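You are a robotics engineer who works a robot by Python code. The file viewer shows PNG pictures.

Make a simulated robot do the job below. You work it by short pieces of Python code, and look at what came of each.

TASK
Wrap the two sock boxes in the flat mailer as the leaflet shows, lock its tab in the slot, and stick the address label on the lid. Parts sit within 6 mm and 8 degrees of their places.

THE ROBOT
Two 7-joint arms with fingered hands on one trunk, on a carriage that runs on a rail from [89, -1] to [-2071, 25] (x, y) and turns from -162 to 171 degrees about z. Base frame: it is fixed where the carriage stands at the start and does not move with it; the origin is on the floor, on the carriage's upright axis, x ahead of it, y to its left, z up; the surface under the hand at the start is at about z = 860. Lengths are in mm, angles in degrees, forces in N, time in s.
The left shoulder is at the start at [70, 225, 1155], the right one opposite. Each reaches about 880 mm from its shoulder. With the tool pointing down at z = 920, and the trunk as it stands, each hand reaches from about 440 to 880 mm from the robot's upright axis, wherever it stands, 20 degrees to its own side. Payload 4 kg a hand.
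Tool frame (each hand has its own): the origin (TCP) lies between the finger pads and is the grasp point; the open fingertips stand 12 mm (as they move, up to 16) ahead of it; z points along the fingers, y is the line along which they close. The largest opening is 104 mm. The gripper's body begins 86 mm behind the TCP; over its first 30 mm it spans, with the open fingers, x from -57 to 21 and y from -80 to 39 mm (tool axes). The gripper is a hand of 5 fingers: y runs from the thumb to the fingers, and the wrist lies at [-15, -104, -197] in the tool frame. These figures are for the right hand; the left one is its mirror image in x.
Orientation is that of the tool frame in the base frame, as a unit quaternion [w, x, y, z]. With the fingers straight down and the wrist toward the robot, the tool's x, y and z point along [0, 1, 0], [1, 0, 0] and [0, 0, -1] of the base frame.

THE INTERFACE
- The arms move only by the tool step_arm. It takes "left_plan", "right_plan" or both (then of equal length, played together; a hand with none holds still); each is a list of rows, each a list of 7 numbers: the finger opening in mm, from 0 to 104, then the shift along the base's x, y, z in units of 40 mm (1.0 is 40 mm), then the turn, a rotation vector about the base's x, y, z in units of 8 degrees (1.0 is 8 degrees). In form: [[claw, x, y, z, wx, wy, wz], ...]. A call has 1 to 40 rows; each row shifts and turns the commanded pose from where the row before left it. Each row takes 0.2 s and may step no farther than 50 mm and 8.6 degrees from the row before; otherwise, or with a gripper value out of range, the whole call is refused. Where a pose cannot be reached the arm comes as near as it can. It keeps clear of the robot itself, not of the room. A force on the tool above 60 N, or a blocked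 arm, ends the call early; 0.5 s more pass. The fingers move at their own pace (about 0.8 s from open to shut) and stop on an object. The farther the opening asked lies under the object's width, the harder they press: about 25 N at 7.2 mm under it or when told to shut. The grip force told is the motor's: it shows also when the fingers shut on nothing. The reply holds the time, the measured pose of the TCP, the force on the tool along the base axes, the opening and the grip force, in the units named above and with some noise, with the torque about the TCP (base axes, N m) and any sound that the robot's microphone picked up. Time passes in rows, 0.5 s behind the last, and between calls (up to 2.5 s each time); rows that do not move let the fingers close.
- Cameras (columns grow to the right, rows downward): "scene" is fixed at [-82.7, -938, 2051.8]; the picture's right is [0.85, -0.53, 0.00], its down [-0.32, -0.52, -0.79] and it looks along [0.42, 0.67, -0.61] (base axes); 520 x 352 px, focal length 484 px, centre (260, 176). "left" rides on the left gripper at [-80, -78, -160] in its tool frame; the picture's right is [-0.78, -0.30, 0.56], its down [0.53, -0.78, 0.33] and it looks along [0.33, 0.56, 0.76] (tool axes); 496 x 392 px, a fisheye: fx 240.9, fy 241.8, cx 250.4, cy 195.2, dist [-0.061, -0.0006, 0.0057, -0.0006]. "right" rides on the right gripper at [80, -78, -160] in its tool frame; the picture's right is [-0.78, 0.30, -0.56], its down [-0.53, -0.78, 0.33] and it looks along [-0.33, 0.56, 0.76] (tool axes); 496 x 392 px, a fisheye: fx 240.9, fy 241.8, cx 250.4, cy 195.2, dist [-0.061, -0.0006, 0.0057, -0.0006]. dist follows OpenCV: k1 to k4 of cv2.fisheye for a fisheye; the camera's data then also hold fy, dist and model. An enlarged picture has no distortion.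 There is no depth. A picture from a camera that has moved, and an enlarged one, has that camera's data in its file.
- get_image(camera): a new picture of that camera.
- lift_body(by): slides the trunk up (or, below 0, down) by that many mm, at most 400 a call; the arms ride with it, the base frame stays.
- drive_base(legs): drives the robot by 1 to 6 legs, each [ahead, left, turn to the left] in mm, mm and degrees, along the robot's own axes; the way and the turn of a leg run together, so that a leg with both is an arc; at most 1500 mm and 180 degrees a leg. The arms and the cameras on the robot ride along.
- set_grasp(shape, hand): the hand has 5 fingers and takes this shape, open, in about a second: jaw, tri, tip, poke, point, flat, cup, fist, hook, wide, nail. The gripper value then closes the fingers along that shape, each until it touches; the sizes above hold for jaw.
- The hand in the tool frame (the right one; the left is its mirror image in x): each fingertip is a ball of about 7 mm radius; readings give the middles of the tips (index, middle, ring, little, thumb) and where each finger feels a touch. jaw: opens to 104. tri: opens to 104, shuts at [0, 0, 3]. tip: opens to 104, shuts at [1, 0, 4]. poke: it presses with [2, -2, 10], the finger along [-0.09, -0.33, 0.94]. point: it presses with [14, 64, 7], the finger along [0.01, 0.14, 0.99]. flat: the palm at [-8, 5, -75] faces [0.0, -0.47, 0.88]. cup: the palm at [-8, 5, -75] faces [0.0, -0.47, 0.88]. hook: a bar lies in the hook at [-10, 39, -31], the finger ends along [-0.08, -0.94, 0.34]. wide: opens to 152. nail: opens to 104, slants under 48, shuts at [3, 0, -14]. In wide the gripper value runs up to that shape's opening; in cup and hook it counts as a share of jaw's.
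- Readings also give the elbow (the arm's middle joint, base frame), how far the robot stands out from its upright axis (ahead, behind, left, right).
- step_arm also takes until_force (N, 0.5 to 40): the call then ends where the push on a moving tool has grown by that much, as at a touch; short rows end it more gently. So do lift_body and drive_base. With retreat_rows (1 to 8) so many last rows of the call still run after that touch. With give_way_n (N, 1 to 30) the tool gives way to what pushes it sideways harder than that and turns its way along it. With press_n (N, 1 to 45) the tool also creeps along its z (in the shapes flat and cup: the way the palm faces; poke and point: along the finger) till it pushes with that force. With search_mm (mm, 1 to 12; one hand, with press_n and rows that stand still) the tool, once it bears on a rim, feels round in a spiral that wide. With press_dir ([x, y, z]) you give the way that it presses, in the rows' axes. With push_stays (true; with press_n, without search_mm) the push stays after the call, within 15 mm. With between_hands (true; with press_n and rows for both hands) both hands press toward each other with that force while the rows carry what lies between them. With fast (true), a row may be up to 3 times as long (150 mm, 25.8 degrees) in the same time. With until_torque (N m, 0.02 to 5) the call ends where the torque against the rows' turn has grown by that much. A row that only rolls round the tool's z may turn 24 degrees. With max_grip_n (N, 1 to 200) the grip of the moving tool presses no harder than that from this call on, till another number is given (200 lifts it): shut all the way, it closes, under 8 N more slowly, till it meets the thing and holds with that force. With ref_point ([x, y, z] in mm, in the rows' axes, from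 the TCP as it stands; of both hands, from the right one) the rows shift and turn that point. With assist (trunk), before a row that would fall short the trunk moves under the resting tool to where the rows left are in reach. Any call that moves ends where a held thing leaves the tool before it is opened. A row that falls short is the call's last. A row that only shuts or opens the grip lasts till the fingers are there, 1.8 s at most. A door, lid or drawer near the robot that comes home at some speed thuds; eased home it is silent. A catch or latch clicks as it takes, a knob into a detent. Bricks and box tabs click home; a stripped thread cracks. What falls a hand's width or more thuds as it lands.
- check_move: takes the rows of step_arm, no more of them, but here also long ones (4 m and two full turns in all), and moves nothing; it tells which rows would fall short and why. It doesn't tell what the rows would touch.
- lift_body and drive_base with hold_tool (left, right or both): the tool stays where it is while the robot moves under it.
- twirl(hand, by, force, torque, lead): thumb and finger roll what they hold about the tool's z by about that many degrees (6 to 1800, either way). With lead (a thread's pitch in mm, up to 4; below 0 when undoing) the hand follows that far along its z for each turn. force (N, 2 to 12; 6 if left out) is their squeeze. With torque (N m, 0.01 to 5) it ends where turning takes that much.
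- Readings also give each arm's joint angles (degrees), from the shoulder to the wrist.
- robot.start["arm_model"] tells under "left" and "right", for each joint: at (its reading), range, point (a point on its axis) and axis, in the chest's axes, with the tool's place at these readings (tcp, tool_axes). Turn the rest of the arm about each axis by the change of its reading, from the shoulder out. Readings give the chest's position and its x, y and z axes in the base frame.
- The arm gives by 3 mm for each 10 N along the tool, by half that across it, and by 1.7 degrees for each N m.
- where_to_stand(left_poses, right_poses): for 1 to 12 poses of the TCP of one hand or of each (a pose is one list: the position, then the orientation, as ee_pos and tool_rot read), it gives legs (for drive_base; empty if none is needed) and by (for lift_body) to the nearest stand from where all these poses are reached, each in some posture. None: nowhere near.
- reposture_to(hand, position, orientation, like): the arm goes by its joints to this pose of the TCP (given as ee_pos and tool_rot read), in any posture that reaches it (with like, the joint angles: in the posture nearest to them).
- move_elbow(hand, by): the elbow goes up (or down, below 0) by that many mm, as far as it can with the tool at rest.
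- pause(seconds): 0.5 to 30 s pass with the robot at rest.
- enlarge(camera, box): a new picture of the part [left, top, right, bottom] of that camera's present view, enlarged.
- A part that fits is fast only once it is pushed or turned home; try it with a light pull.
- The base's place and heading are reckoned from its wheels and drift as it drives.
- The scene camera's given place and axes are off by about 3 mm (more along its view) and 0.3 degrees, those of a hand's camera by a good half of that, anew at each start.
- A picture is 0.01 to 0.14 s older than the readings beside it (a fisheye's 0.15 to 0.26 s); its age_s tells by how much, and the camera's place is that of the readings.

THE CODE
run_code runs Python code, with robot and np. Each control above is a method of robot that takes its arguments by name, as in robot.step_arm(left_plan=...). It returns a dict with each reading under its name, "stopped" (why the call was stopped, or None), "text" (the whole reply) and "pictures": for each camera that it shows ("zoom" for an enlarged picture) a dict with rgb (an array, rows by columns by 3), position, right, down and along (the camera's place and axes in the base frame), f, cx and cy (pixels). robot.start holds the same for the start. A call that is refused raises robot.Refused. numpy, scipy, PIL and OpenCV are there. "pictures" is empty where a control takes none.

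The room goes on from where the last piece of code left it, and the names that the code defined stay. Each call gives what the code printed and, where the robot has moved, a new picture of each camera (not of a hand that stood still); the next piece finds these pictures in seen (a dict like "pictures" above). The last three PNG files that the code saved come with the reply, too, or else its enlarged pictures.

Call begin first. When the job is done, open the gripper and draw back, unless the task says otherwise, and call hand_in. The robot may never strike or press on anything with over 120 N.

Request:
begin()

```text
The code runs in /workdir/runs/start0.
time_s: 0.0
left_ee_pos: [518.6, 318.6, 1096.4]
left_tool_rot: [0.0, 0.707, 0.707, 0.0]
left_wrist_force: [-0.1, -0.6, 0.0]
left_wrist_torque: [0.05, 0.04, 0.01]
left_finger_gap: 103.8
left_finger_force: 0.1
left_shape: jaw
left_fingertips: [[-5.6, 57.5, 3.4], [11.0, 59.4, 3.6], [27.8, 60.1, 0.1], [43.6, 57.3, -18.8], [-0.1, -59.1, 2.2]]
left_joint angles: [55.3, 46.1, -13.1, 115.7, 54.4, -115.0, 30.1]
left_elbow: [279.9, 465.6, 1035.2]
right_ee_pos: [617.8, -90.8, 1104.8]
right_tool_rot: [0.0, 0.707, 0.707, 0.0]
right_wrist_force: [0.2, 0.5, -0.6]
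right_wrist_torque: [-0.01, 0.01, -0.02]
right_finger_gap: 103.7
right_finger_force: 0.1
right_shape: jaw
right_fingertips: [[6.1, 57.5, 3.0], [-11.1, 58.6, 4.3], [-27.9, 59.0, 0.6], [-42.4, 57.2, -18.3], [0.3, -58.8, 1.8]]
right_joint angles: [71.0, 10.9, -33.4, 93.2, 28.9, -115.2, 37.4]
right_elbow: [395.0, -281.0, 1059.4]
trunk travel left (down, up): [-650.0, 290.0]
robot x, y, heading: [3.2, 3.3, -0.1]
stands out: [694.0, 2292.0, 547.0, 349.0]
chest position: [-0.1, 0.7, 1154.7]
chest axes: [[1.0, 0.0, 0.0], [0.0, 1.0, 0.0], [0.0, 0.0, 1.0]]
at 0 s; pictures: scene, right, left
```

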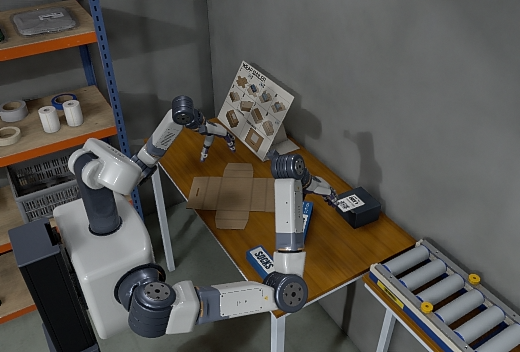

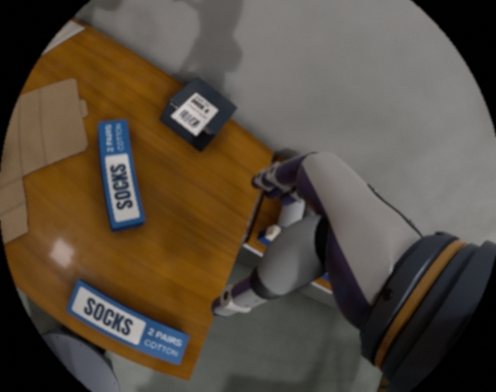

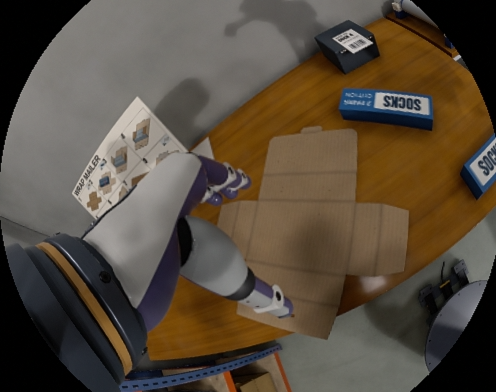

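```python
from PIL import Image
import cv2, json
def save(p,name): Image.fromarray(p['rgb'] if isinstance(p,dict) else p).save(name)
r=robot.enlarge(camera='scene',box=[205,55,305,165]); save(r['pictures']['zoom'],'a.png'); print(r['text'])
r=robot.enlarge(camera='scene',box=[175,145,295,245]); save(r['pictures']['zoom'],'b.png')
r=robot.enlarge(camera='left',box=[60,85,200,235]); save(r['pictures']['zoom'],'c.png')
print(robot.start.keys()); print(robot.start['arm_model'])
for k,v in robot.start['pictures'].items(): print(k,{a:b for a,b in v.items() if a!='rgb'})
```

```text
3.20 times; it has an f, cx and cy of its own
dict_keys(['stopped', 'text', 'time_s', 'left_ee_pos', 'left_tool_rot', 'left_wrist_force', 'left_wrist_torque', 'left_finger_gap', 'left_finger_force', 'left_shape', 'left_fingertips', 'left_joint angles', 'left_elbow', 'right_ee_pos', 'right_tool_rot', 'right_wrist_force', 'right_wrist_torque', 'right_finger_gap', 'right_finger_force', 'right_shape', 'right_fingertips', 'right_joint angles', 'right_elbow', 'trunk travel left (down, up)', 'robot x, y, heading', 'stands out', 'chest position', 'chest axes', 'pictures', 'arm_model'])
{'left': {'at': [55.35, 46.05, -13.06, 115.74, 54.42, -115.05, 30.08], 'range': [[-66.0, 170.0], [-23.0, 147.0], [-147.0, 147.0], [2.0, 144.0], [-164.0, 164.0], [-115.0, 115.0], [-172.0, 172.0]], 'point': [[70.0, 155.0, 0.0], [70.0, 225.0, 0.0], [128.2, 298.4, -40.2], [277.8, 466.6, -120.0], [332.1, 431.8, -38.0], [413.0, 333.0, 138.2], [446.1, 333.0, 94.3]], 'axis': [[0.0, -1.0, 0.0], [0.5686, 0.0, 0.8226], [-0.5709, -0.72, 0.3946], [0.4485, -0.676, -0.5847], [-0.3715, 0.454, -0.8099], [-0.4003, -0.8654, -0.3015], [-0.6016, 0.0, 0.7988]], 'slides': [False, False, False, False, False, False, False], 'tcp': [517.4, 318.0, -59.1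], 'tool_axes': [[-0.0001, 1.0, -0.0001], [1.0, 0.0001, -0.0002], [-0.0002, -0.0001, -1.0]]}, 'right': {'at': [70.97, 10.87, -33.37, 93.16, 28.93, -115.17, 37.41], 'range': [[-66.0, 170.0], [-23.0, 147.0], [-147.0, 147.0], [2.0, 144.0], [-164.0, 164.0], [-115.0, 115.0], [-172.0, 172.0]], 'point': [[70.0, -155.0, 0.0], [70.0, -225.0, 0.0], [164.7, -244.2, -32.7], [393.0, -278.3, -93.7], [444.6, -225.2, -20.2], [513.9, -105.5, 147.8], [547.0, -105.6, 103.9]], 'axis': [[0.0, -1.0, 0.0], [-0.326, 0.0, -0.9454], [0.9284, -0.1886, -0.3202], [0.0305, -0.8201, 0.5714], [0.3185, 0.5498, 0.7722], [0.4849, -0.7944, 0.3656], [0.6017, -0.0003, -0.7987]], 'slides': [False, False, False, False, False, False, False], 'tcp': [618.3, -90.6, -49.5], 'tool_axes': [[0.0004, 1.0, -0.0001], [1.0, -0.0004, -0.0001], [-0.0001, -0.0001, -1.0]]}}
scene {'position': array([ -82.7, -938. , 2051.8]), 'right': array([ 0.8501, -0.5266,  0.    ]), 'down': array([-0.3205, -0.5174, -0.7935]), 'along': array([ 0.4178,  0.6746, -0.6086]), 'f': 483.6, 'cx': 260.0, 'cy': 176.0, 'age_s': 0.029}
right {'position': array([ 538. ,  -12.8, 1265.4]), 'right': array([ 0.2939, -0.7765,  0.5573]), 'down': array([-0.7772, -0.5336, -0.3336]), 'along': array([ 0.5565, -0.335 , -0.7603]), 'f': 240.9, 'cx': 250.4, 'cy': 195.2, 'fy': 241.8, 'dist': array([-0.061 , -0.0006,  0.0057, -0.0006]), 'model': 'fisheye', 'age_s': 0.223}
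left {'position': array([ 438.8,  238.9, 1256.4]), 'right': array([-0.2964, -0.7759, -0.5569]), 'down': array([-0.7766,  0.5352, -0.3324]), 'along': array([ 0.5559,  0.3341, -0.7611]), 'f': 240.9, 'cx': 250.4, 'cy': 195.2, 'fy': 241.8, 'dist': array([-0.061 , -0.0006,  0.0057, -0.0006]), 'model': 'fisheye', 'age_s': 0.22}
at 0 s; pictures: a.png, b.png, c.png
```

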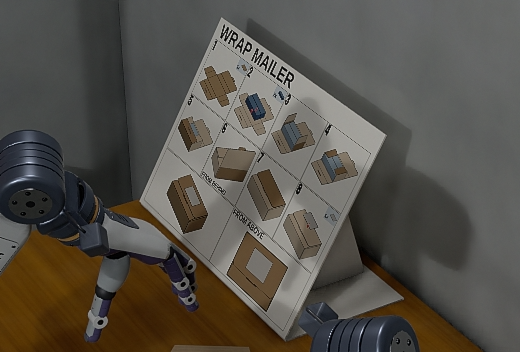

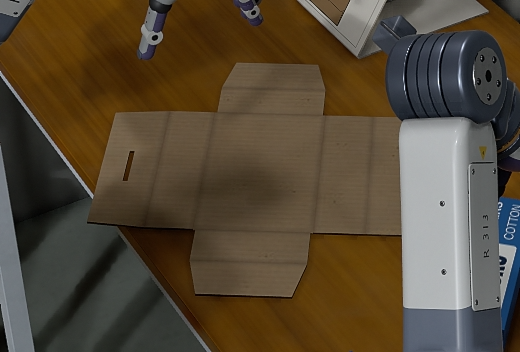

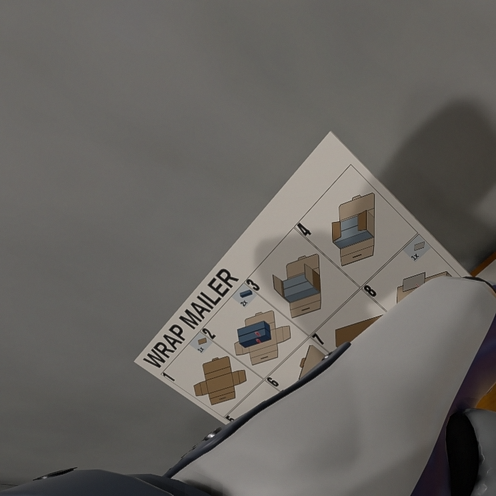

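```python
r=robot.enlarge(camera='scene',box=[215,65,290,115]); save(r['pictures']['zoom'],'a.png'); print(r['text'])
r=robot.enlarge(camera='scene',box=[215,85,290,135]); save(r['pictures']['zoom'],'b.png')
r=robot.enlarge(camera='scene',box=[215,112,290,162]); save(r['pictures']['zoom'],'c.png')
print(r['pictures']['zoom']['rgb'].shape)
```

```text
6.93 times; it has an f, cx and cy of its own
(352, 520, 3)
at 0 s; pictures: a.png, b.png, c.png
```

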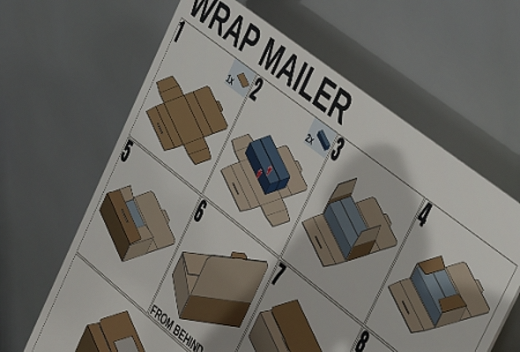

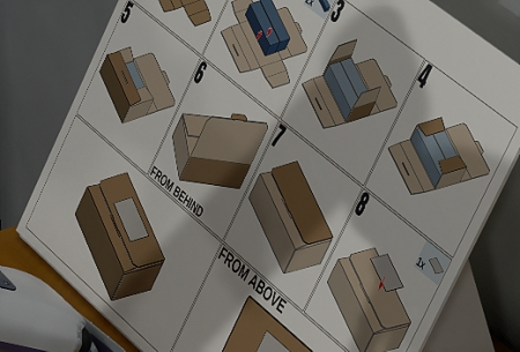

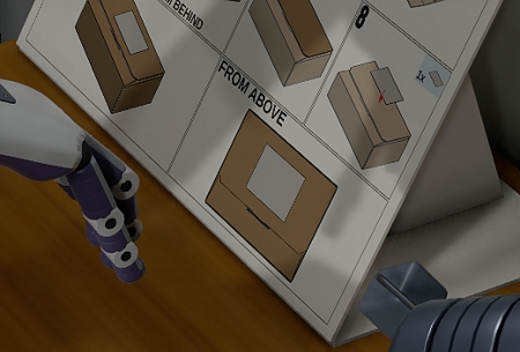

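```python
from scipy.spatial.transform import Rotation as Rot
def proj(p,P):
    P=np.asarray(P,float); d=P-p['position']
    x=d@p['right']; y=d@p['down']; z=d@p['along']
    if p.get('model')=='fisheye':
        r=np.hypot(x,y); th=np.arctan2(r,z); k=p['dist']
        td=th*(1+k[0]*th**2+k[1]*th**4+k[2]*th**6+k[3]*th**8)
        s=td/np.maximum(r,1e-9)
        return np.stack([p['f']*x*s+p['cx'],p['fy']*y*s+p['cy']],-1)
    z=np.where(z>1e-3,z,1e-3)
    return np.stack([p['f']*x/z+p['cx'],p.get('fy',p['f'])*y/z+p['cy']],-1)
def ray(p,u,v):
    x=(u-p['cx'])/p['f']; y=(v-p['cy'])/p.get('fy',p['f'])
    if p.get('model')=='fisheye':
        td=np.hypot(x,y); th=td; k=p['dist']
        for i in range(20):
            th=td/(1+k[0]*th**2+k[1]*th**4+k[2]*th**6+k[3]*th**8)
        s=np.sin(th)/max(td,1e-9); d=x*s*p['right']+y*s*p['down']+np.cos(th)*p['along']
    else: d=x*p['right']+y*p['down']+p['along']
    return d/np.linalg.norm(d)
def hit(p,u,v,z=860):
    d=ray(p,u,v); return p['position']+d*(z-p['position'][2])/d[2]
def tri(obs):
    A=np.zeros((3,3));b=np.zeros(3)
    for p,u,v in obs:
        d=ray(p,u,v);M=np.eye(3)-np.outer(d,d);A+=M;b+=M@p['position']
    X=np.linalg.solve(A,b)
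    return X,[np.round(np.linalg.norm(np.cross(X-p['position'],ray(p,u,v))),1) for p,u,v in obs]
def planeview(p,O,U,V,w,h):
    O,U,V=[np.asarray(a,float) for a in (O,U,V)]
    uu,vv=np.meshgrid(np.arange(w),np.arange(h))
    P=O+uu[...,None]*U+vv[...,None]*V
    m=proj(p,P).astype(np.float32)
    return cv2.remap(p['rgb'],m[...,0],m[...,1],cv2.INTER_CUBIC)
def top(p,x0,x1,y0,y1,z=860,s=1,grid=50):
    # picture: up = +x, left = +y
    im=planeview(p,[x1,y1,z],[0,-1/s,0],[-1/s,0,0],int((y1-y0)*s),int((x1-x0)*s)).copy()
    if grid:
        ov=im.copy()
        for x in range(int(np.ceil(x0/grid))*grid,int(x1)+1,grid):
            v=int(round((x1-x)*s)); cv2.line(ov,(0,v),(im.shape[1],v),(255,255,255),1); cv2.putText(im,str(x),(2,v-2),0,.35,(255,255,0),1)
        for y in range(int(np.ceil(y0/grid))*grid,int(y1)+1,grid):
            u=int(round((y1-y)*s)); cv2.line(ov,(u,0),(u,im.shape[0]),(255,255,255),1); cv2.putText(im,str(y),(u+2,10),0,.35,(255,255,0),1)
        im=cv2.addWeighted(im,.8,ov,.2,0)
    return im
def zoom(cam,box): return robot.enlarge(camera=cam,box=[int(round(b)) for b in box])['pictures']['zoom']
S=robot.start['pictures']
save(top(S['left'],300,1000,-400,600,s=1),'a.png')
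save(top(S['right'],300,1000,-500,500,s=1),'b.png')
save(top(S['scene'],300,1000,-500,700,s=1),'c.png')
```

```text
at 0 s; pictures: a.png, b.png, c.png
```

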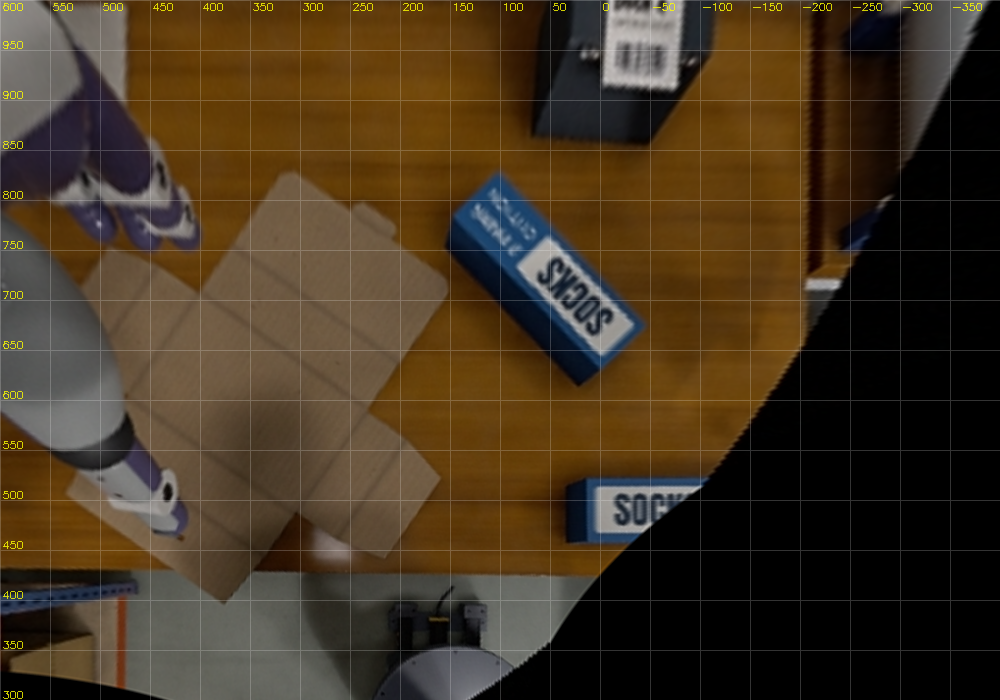

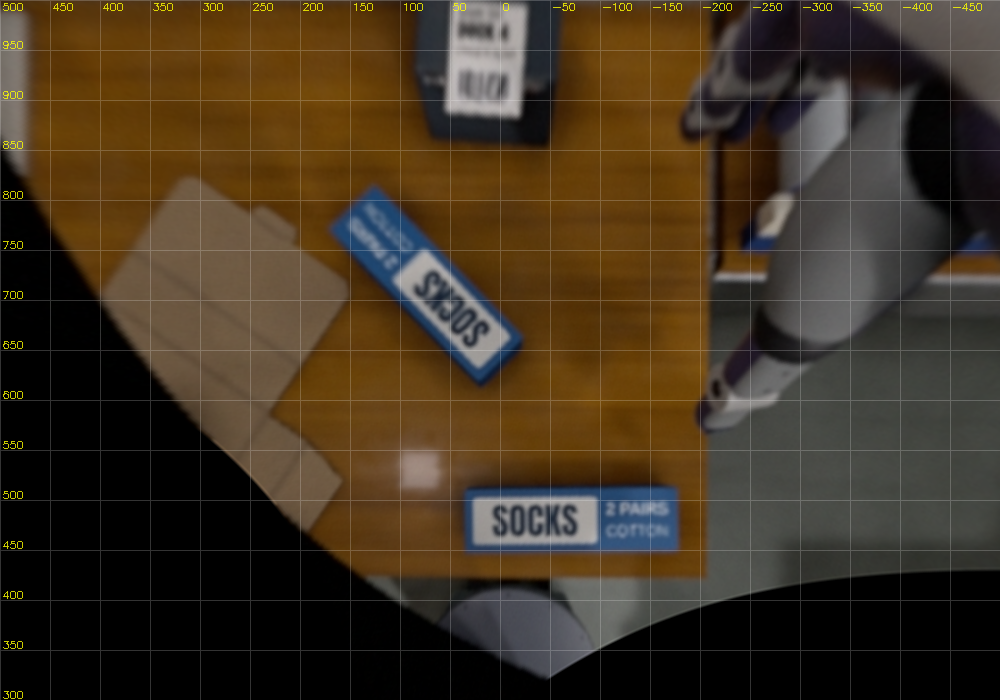

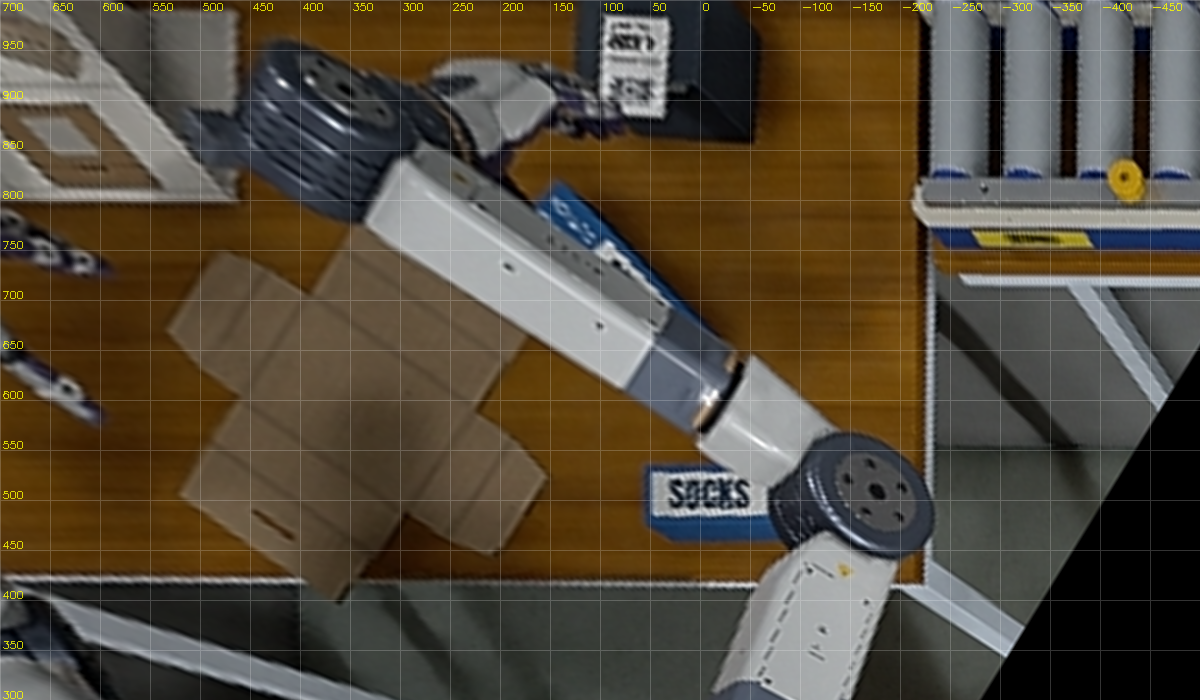

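```python
z1=zoom('scene',[205,55,305,165])
# leaflet corners in z1
c=np.float32([[221,17],[387,135],[283,338],[141,200]])
cs=[proj(S['scene'],z1['position']+1000*ray(z1,*q)) for q in c]
print(cs)
W,H=1200,1200
Hm=cv2.getPerspectiveTransform(np.float32([[0,0],[W,0],[W,H],[0,H]]),np.float32(cs))
uu,vv=np.meshgrid(np.arange(W),np.arange(H))
pts=cv2.perspectiveTransform(np.stack([uu,vv],-1).reshape(-1,1,2).astype(np.float32),Hm).reshape(H,W,2)
sc=S['scene']
D=((pts[...,0:1]-sc['cx'])/sc['f'])*sc['right']+((pts[...,1:2]-sc['cy'])/sc['f'])*sc['down']+sc['along']
P=sc['position']+1000*D
out=np.zeros((H,W,3),np.uint8)
for box in [[215,58,295,112],[210,90,290,144],[210,115,290,169],[230,80,310,134]]:
    z=zoom('scene',box); m=proj(z,P).astype(np.float32)
    ok=(m[...,0]>2)&(m[...,0]<z['rgb'].shape[1]-3)&(m[...,1]>2)&(m[...,1]<z['rgb'].shape[0]-3)
    im=cv2.remap(z['rgb'],m[...,0],m[...,1],cv2.INTER_CUBIC); out[ok]=im[ok]
out=np.clip(out.astype(float)*1.5,0,255).astype(np.uint8)
save(out,'a.png')
```

```text
[array([242.77652553,  60.29174608]), array([294.65268323,  97.16999753]), array([262.15235394, 160.61425909]), array([217.77661829, 117.48489662])]
at 0 s; pictures: a.png
```

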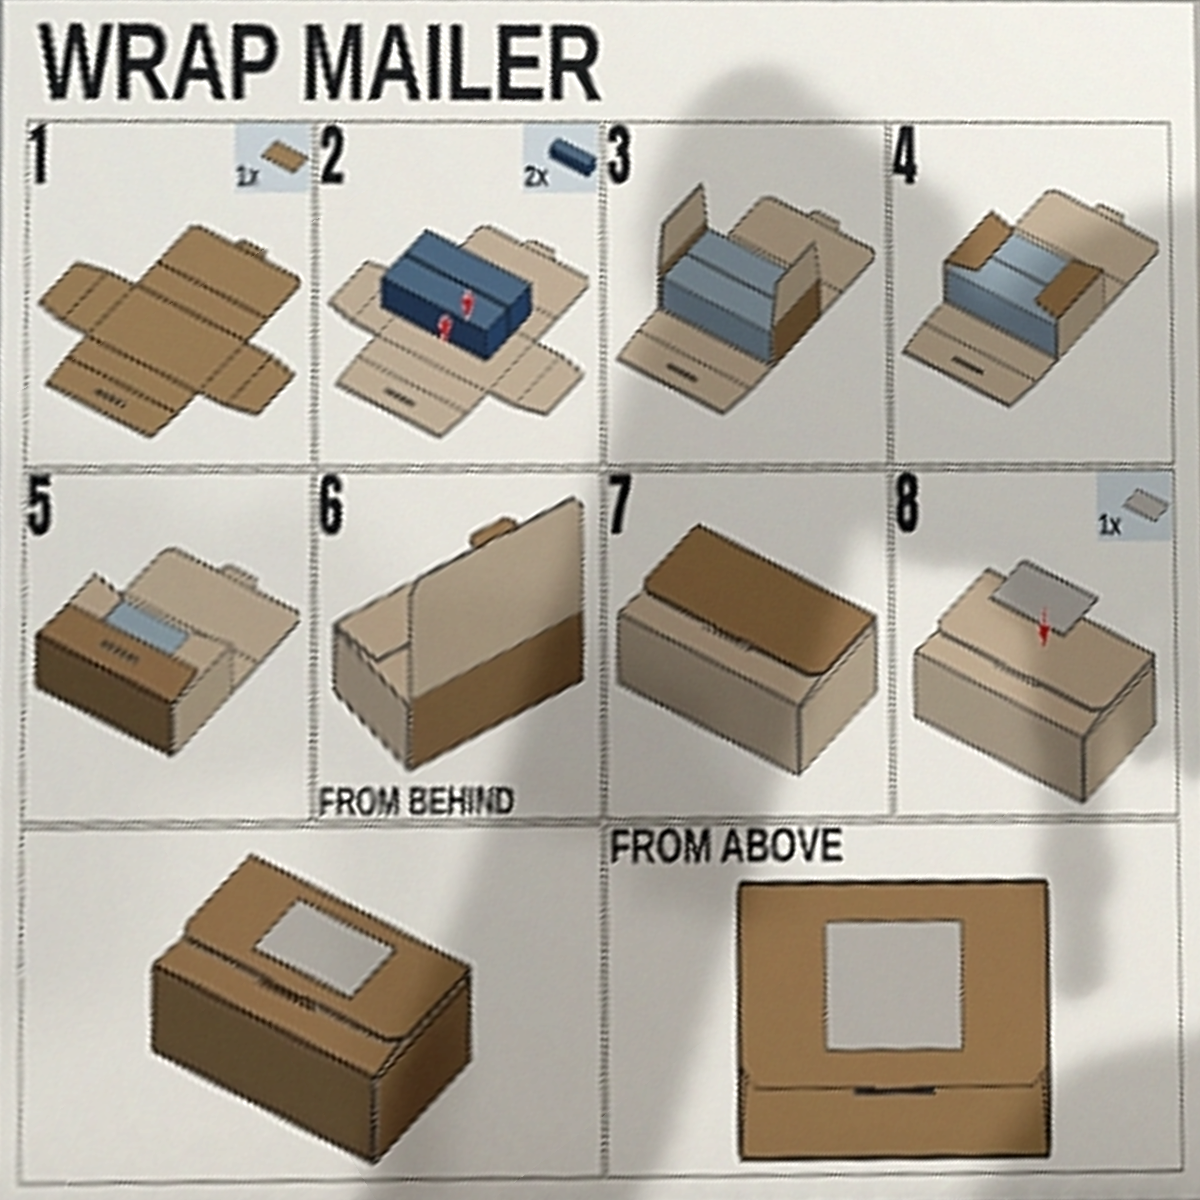

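```python
def mosaic(cam,P,tile=110,base=None):
    # P: HxWx3 world points; returns picture stitched from enlarged tiles
    base=base or robot.get_image(camera=cam)['pictures'][cam]
    m0=proj(base,P); Hh,Ww=base['rgb'].shape[:2]
    out=cv2.remap(base['rgb'],m0[...,0].astype(np.float32),m0[...,1].astype(np.float32),cv2.INTER_CUBIC)
    best=np.full(P.shape[:2],1e9)
    ins=(m0[...,0]>=0)&(m0[...,0]<Ww)&(m0[...,1]>=0)&(m0[...,1]<Hh)
    if not ins.any(): return out
    a0,a1=m0[...,0][ins].min(),m0[...,0][ins].max(); b0,b1=m0[...,1][ins].min(),m0[...,1][ins].max()
    tw=tile; th=tile if cam!='scene' else tile*352/520
    nu=max(1,int(np.ceil((a1-a0)/(tw*.8)))); nv=max(1,int(np.ceil((b1-b0)/(th*.8))))
    for i in range(nu):
        for j in range(nv):
            cu=a0+(i+.5)*(a1-a0)/nu; cv_=b0+(j+.5)*(b1-b0)/nv
            if not (ins&(abs(m0[...,0]-cu)<tw*.4)&(abs(m0[...,1]-cv_)<th*.4)).any(): continue
            l=np.clip(cu-tw/2,0,Ww-tw); t=np.clip(cv_-th/2,0,Hh-th)
            try: z=zoom(cam,[l,t,l+tw,t+th])
            except robot.Refused as e: print(e); continue
            m=proj(z,P).astype(np.float32); h,w=z['rgb'].shape[:2]
            d=np.maximum(abs(m[...,0]-w/2)/w,abs(m[...,1]-h/2)/h)
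            ok=(d<.495)&(d<best)
            im=cv2.remap(z['rgb'],m[...,0],m[...,1],cv2.INTER_CUBIC); out[ok]=im[ok]; best[ok]=d[ok]
    return out
def frame(o,ang):
    a=np.radians(ang); return np.array([o[0],o[1],0.]),np.array([np.cos(a),np.sin(a),0]),np.array([-np.sin(a),np.cos(a),0])
def topm(cam,o,ang,u0,u1,v0,v1,z=860,s=2,grid=20,tile=110,gain=1.3):
    # up = +u, left = +v
    O,U,V=frame(o,ang)
    jj,ii=np.meshgrid(np.arange(int((v1-v0)*s)),np.arange(int((u1-u0)*s)))
    P=O+(u1-ii/s)[...,None]*U+(v1-jj/s)[...,None]*V+np.array([0,0,z])
    im=np.clip(mosaic(cam,P,tile)*gain,0,255).astype(np.uint8)
    if grid:
        for x in range(int(np.ceil(u0/grid))*grid,int(u1)+1,grid):
            v=int(round((u1-x)*s)); cv2.putText(im,str(x),(2,v+3),0,.35,(255,255,0),1)
            for y in range(int(np.ceil(v0/grid))*grid,int(v1)+1,grid):
                u=int(round((v1-y)*s)); cv2.circle(im,(u,v),1,(0,255,255),-1)
        for y in range(int(np.ceil(v0/grid))*grid,int(v1)+1,grid):
            u=int(round((v1-y)*s)); cv2.putText(im,str(y),(u-10,10),0,.35,(255,255,0),1)
    return im
import time; t=time.time()
save(topm('left',(600,350),-35,-220,260,-220,220,z=863,s=2.2),'a.png')
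save(topm('scene',(600,350),-35,-220,260,-220,220,z=863,s=2.2,tile=86),'b.png')
save(zoom('left',[305,10,395,90]),'c.png')
print(time.time()-t)
```

```text
22.286562204360962
at 0 s; pictures: a.png, b.png, c.png
```

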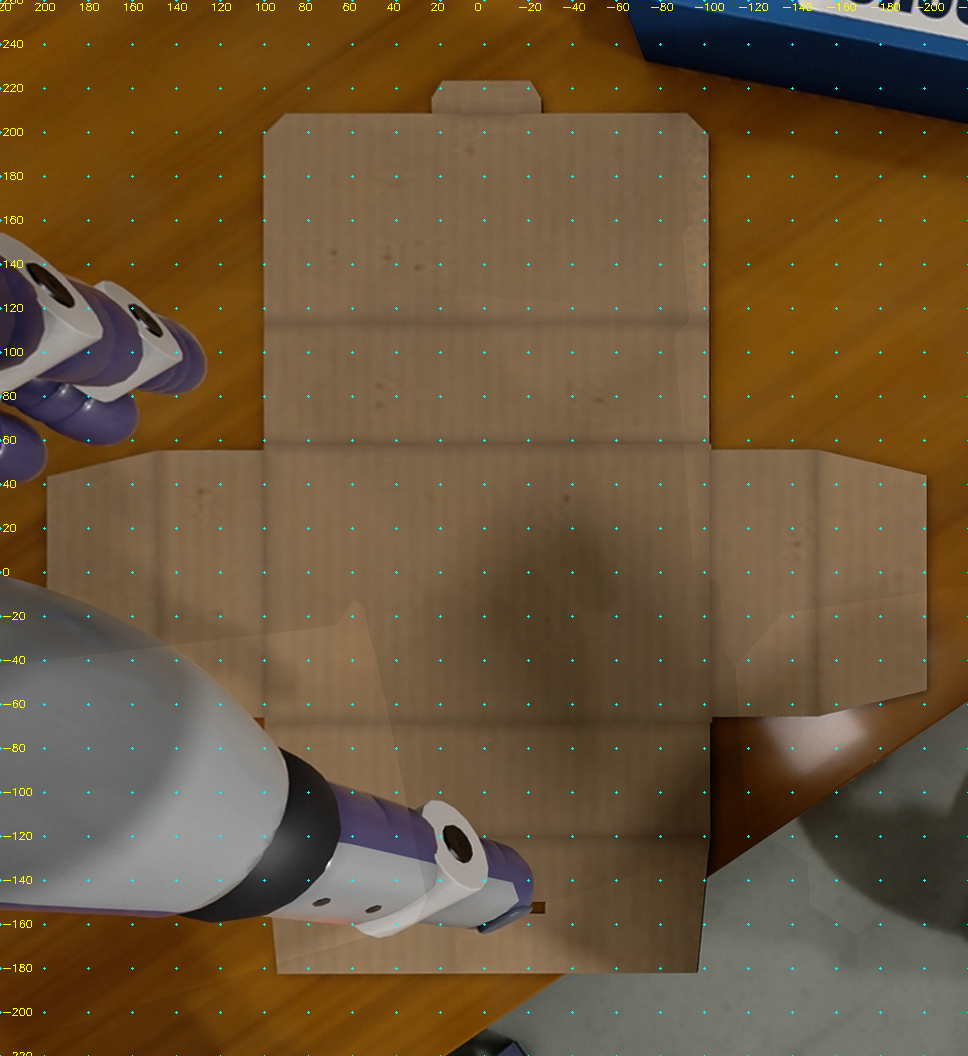

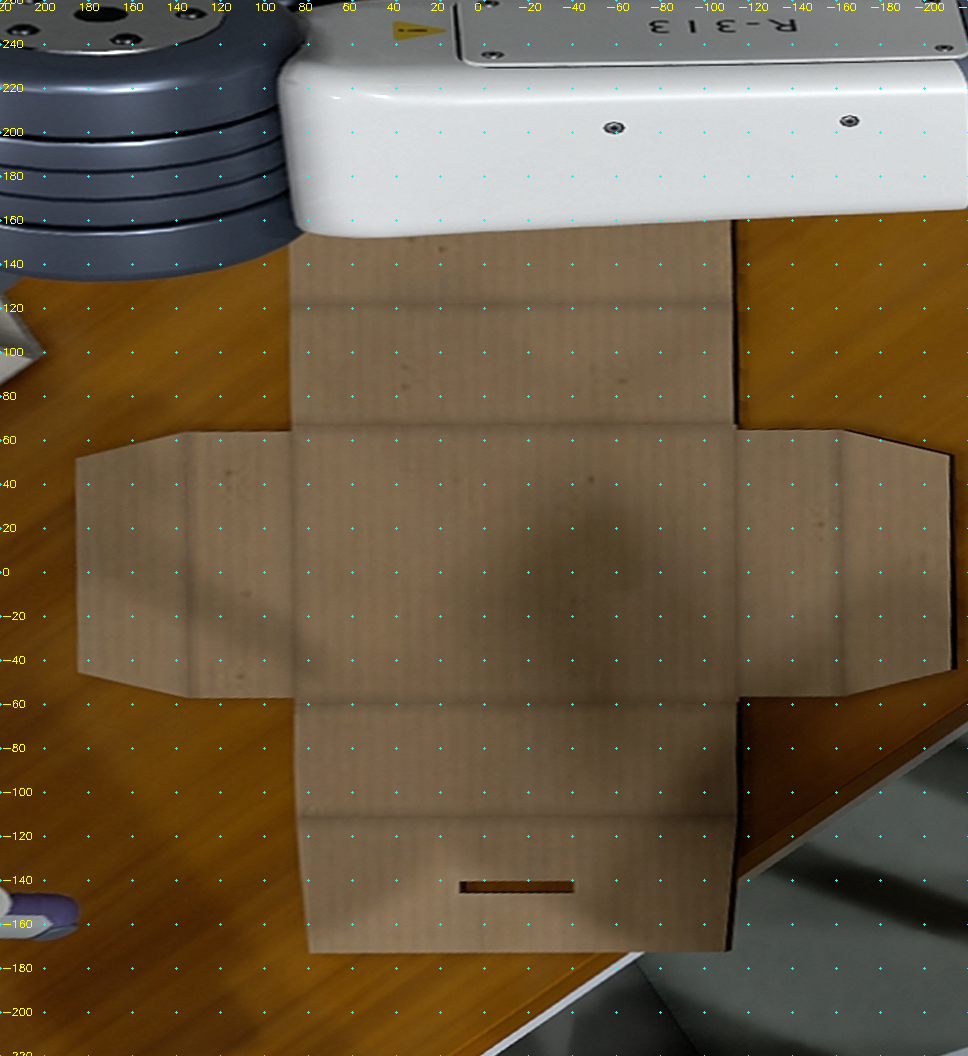

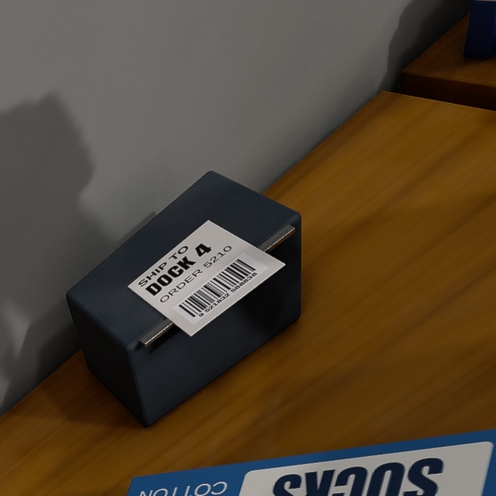

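```python
zl=zoom('left',[330,70,440,180]); zr=zoom('right',[60,115,180,235]); zr2=zoom('right',[60,255,195,390]); 
zl2=zoom('left',[315,10,395,90]); zr3=zoom('right',[155,70,240,155])
def side(*ims):
    ims=[i['rgb'] if isinstance(i,dict) else i for i in ims]
    h=max(i.shape[0] for i in ims)
    return np.hstack([np.pad(i,((0,h-i.shape[0]),(0,0),(0,0))) for i in ims])
def up(im,k=2):
    im=im['rgb'] if isinstance(im,dict) else im
    return cv2.resize(im,None,fx=k,fy=k,interpolation=cv2.INTER_CUBIC)
save(side(zl,zr),'a.png'); save(side(zl2,zr3),'b.png'); save(zr2,'c.png')
print(zl['rgb'].shape,zr['rgb'].shape)
```

```text
(496, 496, 3) (496, 496, 3)
at 0 s; pictures: a.png, b.png, c.png
```

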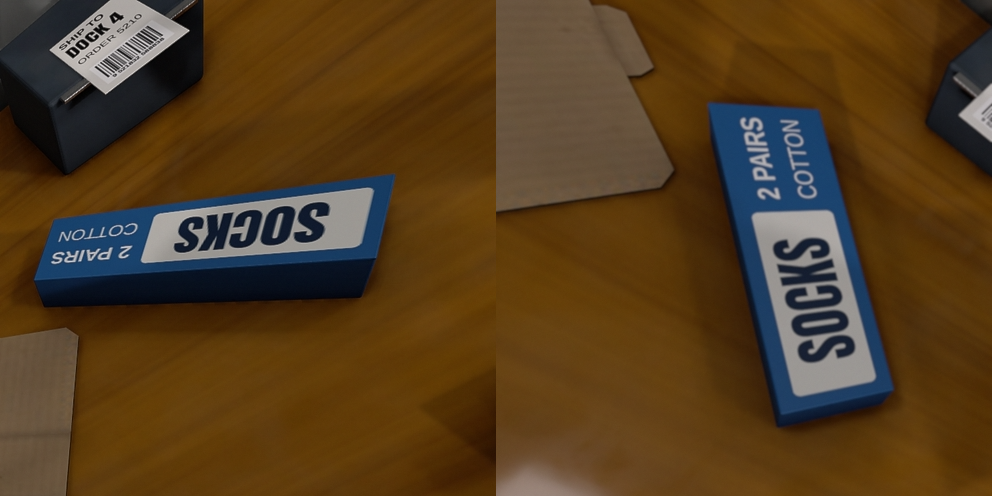

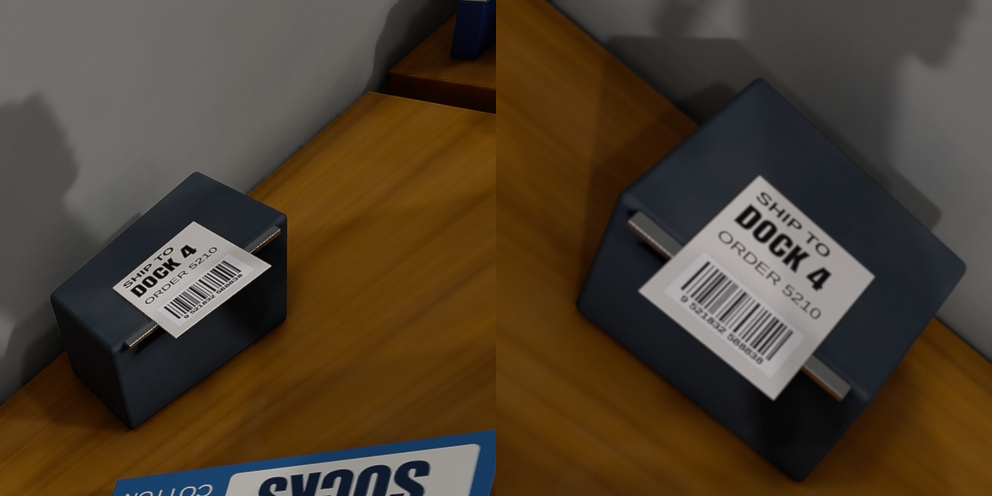

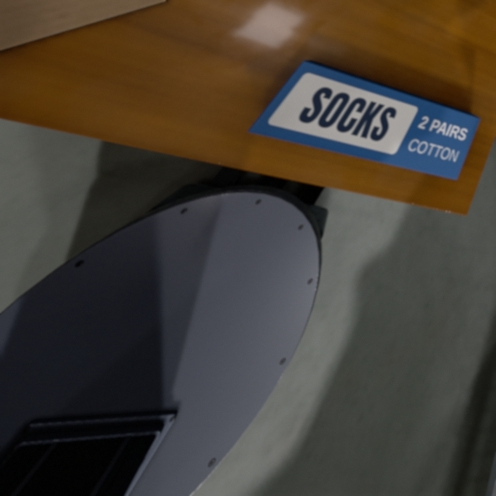

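```python
np.set_printoptions(precision=1,suppress=True,linewidth=160)
A=[]
for (a,b) in [((53,218),(818,109)),((35,279),(708,103)),((377,259),(779,413)),((395,176),(894,390))]:
    X,e=tri([(zl,*a),(zr,b[0]-496,b[1])]); print(X,e); A.append(X)
A=np.array(A); print([np.linalg.norm(A[i]-A[(i+1)%4]) for i in range(4)],A.mean(0))
print('bottom',tri([(zl,361,297),(zr,779-496,426)]))
print('lid corner',tri([(zl,78,336),(zr,675-496,172)]),tri([(zl,67,328),(zr,661-496,188)]))
L=[]
for (a,b) in [((112,287),(760,175)),((193,221),(875,277)),((272,266),(775,400)),((176,338),(638,290))]:
    X,e=tri([(zl2,*a),(zr3,b[0]-496,b[1])]); print(X,e); L.append(X)
L=np.array(L); print([np.linalg.norm(L[i]-L[(i+1)%4]) for i in range(4)],L.mean(0))
print('bar',tri([(zl2,129,347),(zr3,629-496,224)]),tri([(zl2,280,231),(zr3,839-496,400)]))
for q in [(249,131),(307,62),(480,118),(457,179)]: print(hit(zr2,*q,z=903))
```

```text
[792.8 113.8 894.7] [np.float64(1.1), np.float64(1.1)]
[751.5 154.3 894.7] [np.float64(0.6), np.float64(0.6)]
[612.8  19.6 892.5] [np.float64(0.2), np.float64(0.2)]
[654.1 -23.4 889.7] [np.float64(0.5), np.float64(0.5)]
[np.float64(57.86705131758612), np.float64(193.41593379934008), np.float64(59.63852765297263), np.float64(195.17147114672076)] [702.8  66.1 892.9]
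bottom (array([614.1,  18.6, 854.2]), [np.float64(0.4), np.float64(0.4)])
lid corner (array([715.7, 151.6, 853.8]), [np.float64(4.5), np.float64(4.5)]) (array([710. , 152.6, 862. ]), [np.float64(6.7), np.float64(6.7)])
[918.7  35.1 932.2] [np.float64(0.6), np.float64(0.6)]
[914.9 -25.5 931.2] [np.float64(0.6), np.float64(0.6)]
[824.8 -19.5 930.3] [np.float64(0.2), np.float64(0.2)]
[828.1  41.8 931.5] [np.float64(0.4), np.float64(0.4)]
[np.float64(60.67018418502097), np.float64(90.38531708438676), np.float64(61.420375486744675), np.float64(90.80210371177021)] [871.6   8.  931.3]
bar (array([855.3,  59.6, 928.7]), [np.float64(0.9), np.float64(0.9)]) (array([846.2, -39.8, 929.6]), [np.float64(0.8), np.float64(0.8)])
[457.5  28.5 903. ]
[513.1  26.6 903. ]
[ 515.5 -160.1  903. ]
[ 459.2 -161.4  903. ]
at 0 s; pictures: none, as the robot has not moved
```

```python
ST=dict(robot.start); GAP={'left':104,'right':104}
def upd(r):
    for k,v in r.items():
        if k not in('pictures',): ST[k]=v
    if r.get('pictures'): PIC.update(r['pictures'])
    return r
PIC=dict(S)
def q2R(q): return Rot.from_quat([q[1],q[2],q[3],q[0]]).as_matrix()
def R2q(R):
    q=Rot.from_matrix(R).as_quat(); return [float(q[3]),float(q[0]),float(q[1]),float(q[2])]
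def pose(h): return np.array(ST[h+'_ee_pos'],float),q2R(ST[h+'_tool_rot'])
R0=np.array([[0,1,0],[1,0,0],[0,0,-1.]])
def rot(ax,deg):
    ax={'x':[1,0,0],'y':[0,1,0],'z':[0,0,1]}[ax] if isinstance(ax,str) else ax
    ax=np.array(ax,float); return Rot.from_rotvec(ax/np.linalg.norm(ax)*np.radians(deg)).as_matrix()
def ori(yaw,pitch=0,roll=0):
    # yaw: where tool y points; pitch>0: fingers point ahead (along yaw); roll>0: fingers point to the left of yaw
    return rot('z',yaw)@rot('x',roll)@rot('y',-pitch)@R0
def rows_to(p0,Ra,p1,Rb,g,step=30,astep=7,n=None):
    d=np.array(p1,float)-p0; w=Rot.from_matrix(Rb@Ra.T).as_rotvec()*180/np.pi
    n=n or max(1,int(np.ceil(max(np.linalg.norm(d)/step,np.linalg.norm(w)/astep))))
    return [[float(g)]+list(d/n/40)+list(w/n/8)]*n
def plan(h,wps,step=30,astep=7):
    p,R=pose(h); rows=[]; g=GAP[h]
    for w in wps:
        p1=p if w[0] is None else np.array(w[0],float); R1=R if len(w)<2 or w[1] is None else w[1]
        if len(w)>2 and w[2] is not None: g=w[2]
        rows+=rows_to(p,R,p1,R1,g,step,astep); p,R=p1,R1
    return [[float(a) for a in r] for r in rows],g
def brief(r,hs=('left','right')):
    print('t',r['time_s'],'stopped:',r['stopped'])
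    for h in hs:
        print(' ',h,np.array(r[h+'_ee_pos']),'F',np.array(r[h+'_wrist_force']),'gap',r[h+'_finger_gap'],'gf',r[h+'_finger_force'],'q',np.array(r[h+'_joint angles']).round())
    for l in r['text'].split('\n'):
        k=l.split(':')[0]
        if k not in robot.start and not l.startswith('at '): print('  |',l)
def go(h,wps,step=30,astep=7,quiet=False,hold=0,**kw):
    rows,g=plan(h,wps,step,astep); rows+=[[float(g),0,0,0,0,0,0]]*hold
    for i in range(0,len(rows),40):
        r=upd(robot.step_arm(**{h+'_plan':rows[i:i+40]},**kw))
        if r['stopped']: break
    GAP[h]=g
    if not quiet: brief(r,(h,))
    return r
def chk(h,wps):
    rows,g=plan(h,wps,60,12)
    print(robot.check_move(**{h+'_plan':rows[:40]})['text'])
def tips(h):
    p,R=pose(h); return p+np.array(ST[h+'_fingertips'])@R.T
def shape(h,s):
    r=upd(robot.set_grasp(shape=s,hand=h)); GAP[h]=min(r[h+'_finger_gap'],104 if s!='wide' else 152); return r
r=shape('left','nail'); print(r['text'])
ims=[]
for g in (70,48,25,0):
    r=go('left',[(None,None,g)],hold=3); print(g,r['left_fingertips'])
    c=proj(PIC['scene'],pose('left')[0]+[0,0,20])
    ims.append(zoom('scene',[c[0]-30,c[1]-25,c[0]+30,c[1]+25]))
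    if g==48: save(zoom('left',[160,130,330,330]),'b.png')
save(np.vstack([side(*ims[:2]),side(*ims[2:])]),'a.png')
```

```text
time_s: 0.9
left_ee_pos: [518.5, 318.6, 1096.4]
left_tool_rot: [0.0, 0.707, 0.707, 0.0]
left_wrist_force: [0.2, -0.1, -1.0]
left_wrist_torque: [0.02, -0.01, -0.05]
left_finger_gap: 103.3
left_finger_force: 0.1
left_shape: nail
left_fingertips: [[0.3, 58.0, 2.7], [9.0, -3.8, -43.2], [24.8, -7.0, -50.9], [36.5, -9.9, -56.0], [-0.1, -59.1, 2.2]]
left_joint angles: [55.3, 46.0, -13.1, 115.8, 54.4, -115.1, 30.1]
left_elbow: [279.9, 465.6, 1035.2]
right_ee_pos: [617.7, -90.9, 1104.8]
right_tool_rot: [0.0, 0.707, 0.707, 0.0]
right_wrist_force: [0.3, 0.4, -0.3]
right_wrist_torque: [0.02, 0.0, -0.04]
right_finger_gap: 103.7
right_finger_force: 0.0
right_shape: jaw
right_fingertips: [[6.1, 57.5, 3.0], [-11.1, 58.6, 4.3], [-27.9, 59.0, 0.6], [-42.4, 57.2, -18.3], [0.3, -58.8, 1.8]]
right_joint angles: [71.0, 10.9, -33.4, 93.2, 28.9, -115.2, 37.4]
right_elbow: [395.0, -281.0, 1059.4]
trunk travel left (down, up): [-650.0, 290.0]
robot x, y, heading: [3.2, 3.3, -0.1]
stands out: [694.0, 2292.0, 547.0, 349.0]
chest position: [-0.1, 0.7, 1154.7]
chest axes: [[1.0, 0.0, 0.0], [0.0, 1.0, 0.0], [0.0, 0.0, 1.0]]
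t 2.2 stopped: None
  left [ 518.6  318.6 1096.4] F [-0.1 -0.3 -0.1] gap 70.2 gf 0.1 q [  55.   46.  -13.  116.   54. -115.   30.]
  | left_mean force: [-0.09, -0.08, -0.01]
  | right_mean force: [-0.04, 0.34, -0.02]
  | left joints allow a turn about the tool's z of: [190.0, -150.0]
70 [[0.0, 41.7, 1.7], [8.9, -4.0, -46.5], [24.6, -7.1, -54.3], [36.1, -8.4, -61.9], [-0.2, -43.4, 1.8]]
t 3.9 stopped: None
  left [ 518.6  318.6 1096.4] F [-0.5 -0.1  0.3] gap 48.0 gf 0.0 q [  55.   46.  -13.  116.   54. -115.   30.]
  | left_mean force: [0.04, 0.13, -0.26]
  | right_mean force: [-0.05, -0.09, 0.07]
  | left joints allow a turn about the tool's z of: [190.0, -150.0]
48 [[-1.0, 31.2, -13.9], [8.9, -4.0, -46.5], [24.6, -7.1, -54.3], [36.1, -8.4, -61.9], [-1.1, -31.4, -14.2]]
t 5.7 stopped: None
  left [ 518.6  318.6 1096.4] F [-0.3 -0.5  0. ] gap 24.8 gf 0.0 q [  55.   46.  -13.  116.   54. -115.   30.]
  | left_mean force: [0.06, 0.07, 0.15]
  | right_mean force: [0.08, -0.04, -0.03]
  | left joints allow a turn about the tool's z of: [190.0, -150.0]
25 [[-2.9, 18.7, -14.5], [8.9, -4.0, -46.5], [24.9, -7.1, -56.4], [36.9, -7.8, -62.4], [-1.9, -20.4, -15.0]]
t 7.8 stopped: None
  left [ 518.6  318.6 1096.4] F [-0.7  0.1  0. ] gap 0.2 gf 25.2 q [  55.   46.  -13.  116.   54. -115.   30.]
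  | left_mean force: [0.03, -0.07, 0.04]
  | right_mean force: [-0.02, -0.11, 0.22]
  | left joints allow a turn about the tool's z of: [190.0, -150.0]
0 [[-4.5, 3.2, -13.8], [7.9, -3.7, -52.6], [25.1, -7.4, -60.0], [35.8, -8.6, -65.7], [-1.8, -6.7, -15.0]]
at 8 s; pictures: scene, left, b.png, a.png
```

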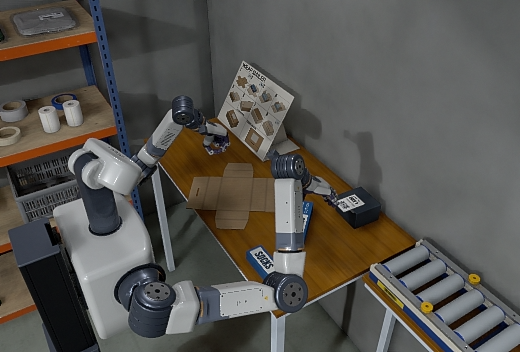

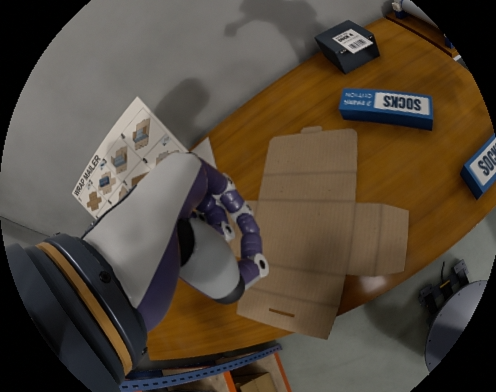

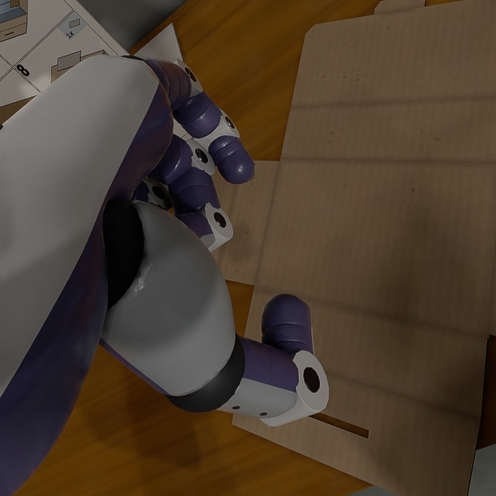

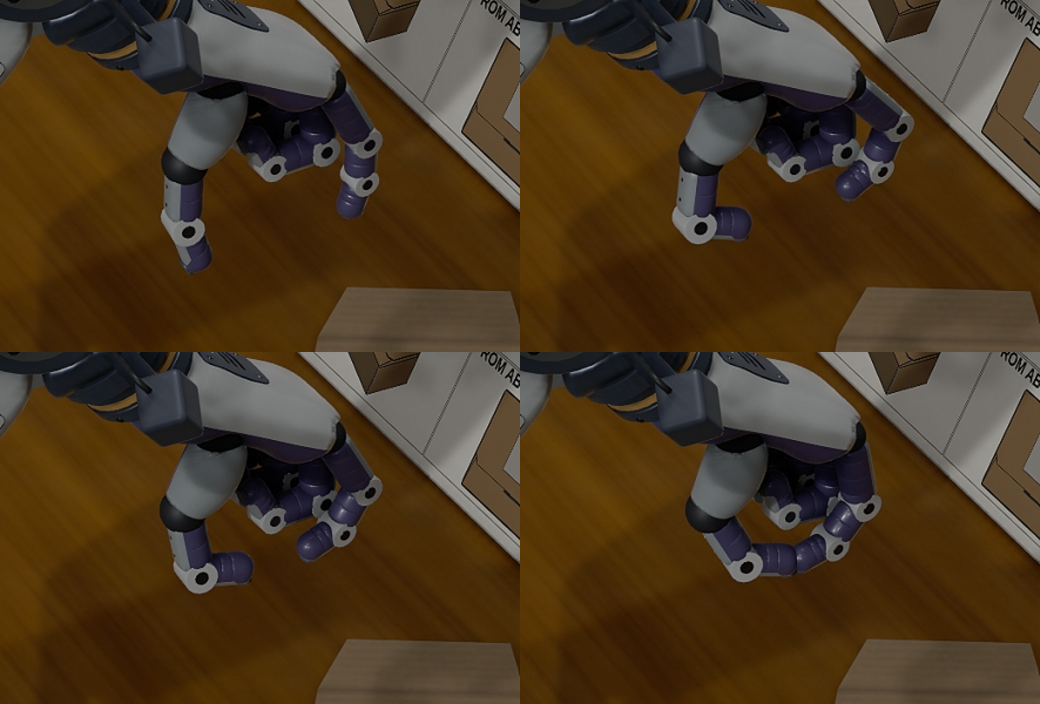

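```python
chk('left',[([590,420,1096],ori(50,15))])
```

```text
every row is in reach
left fingertips at the last pose, as now bent (base frame): [[591.0, 416.0, 1110.0], [572.0, 411.0, 1145.0], [555.0, 418.0, 1152.0], [545.0, 424.0, 1157.0], [584.0, 410.0, 1108.0]]
at 8 s; pictures: scene
```

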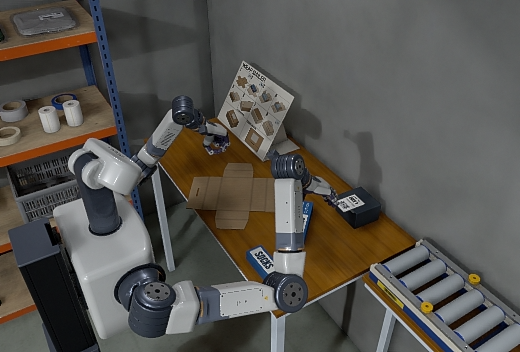

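```python
r=go('left',[([590,520,1096],ori(50,15),20)],hold=2)
```

```text
t 10.2 stopped: None
  left [ 588.7  522.6 1093.6] F [1.2 0.3 0.4] gap 20.1 gf 0.0 q [  59.   60.  -29.   98.   27. -101.   55.]
  | left_mean force: [-0.2, 0.44, -0.39]
  | right_mean force: [-0.31, 0.31, 0.14]
  | left joints allow a turn about the tool's z of: [150.0, -30.0]
at 10 s; pictures: scene, left
```

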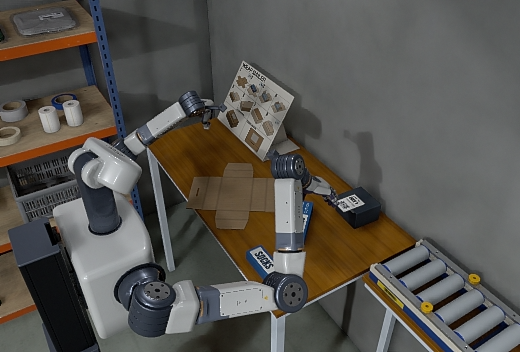

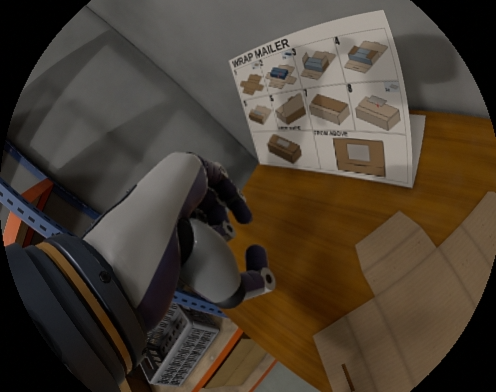

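```python
z1=zoom('left',[243,72,313,142]); z2=zoom('left',[305,70,405,140]); z3=zoom('left',[325,122,395,185]); z4=zoom('left',[250,120,320,180])
save(up(z1,2),'a.png'); save(up(z2,2),'b.png'); save(side(z3,z4),'c.png')
```

```text
at 10 s; pictures: a.png, b.png, c.png
```

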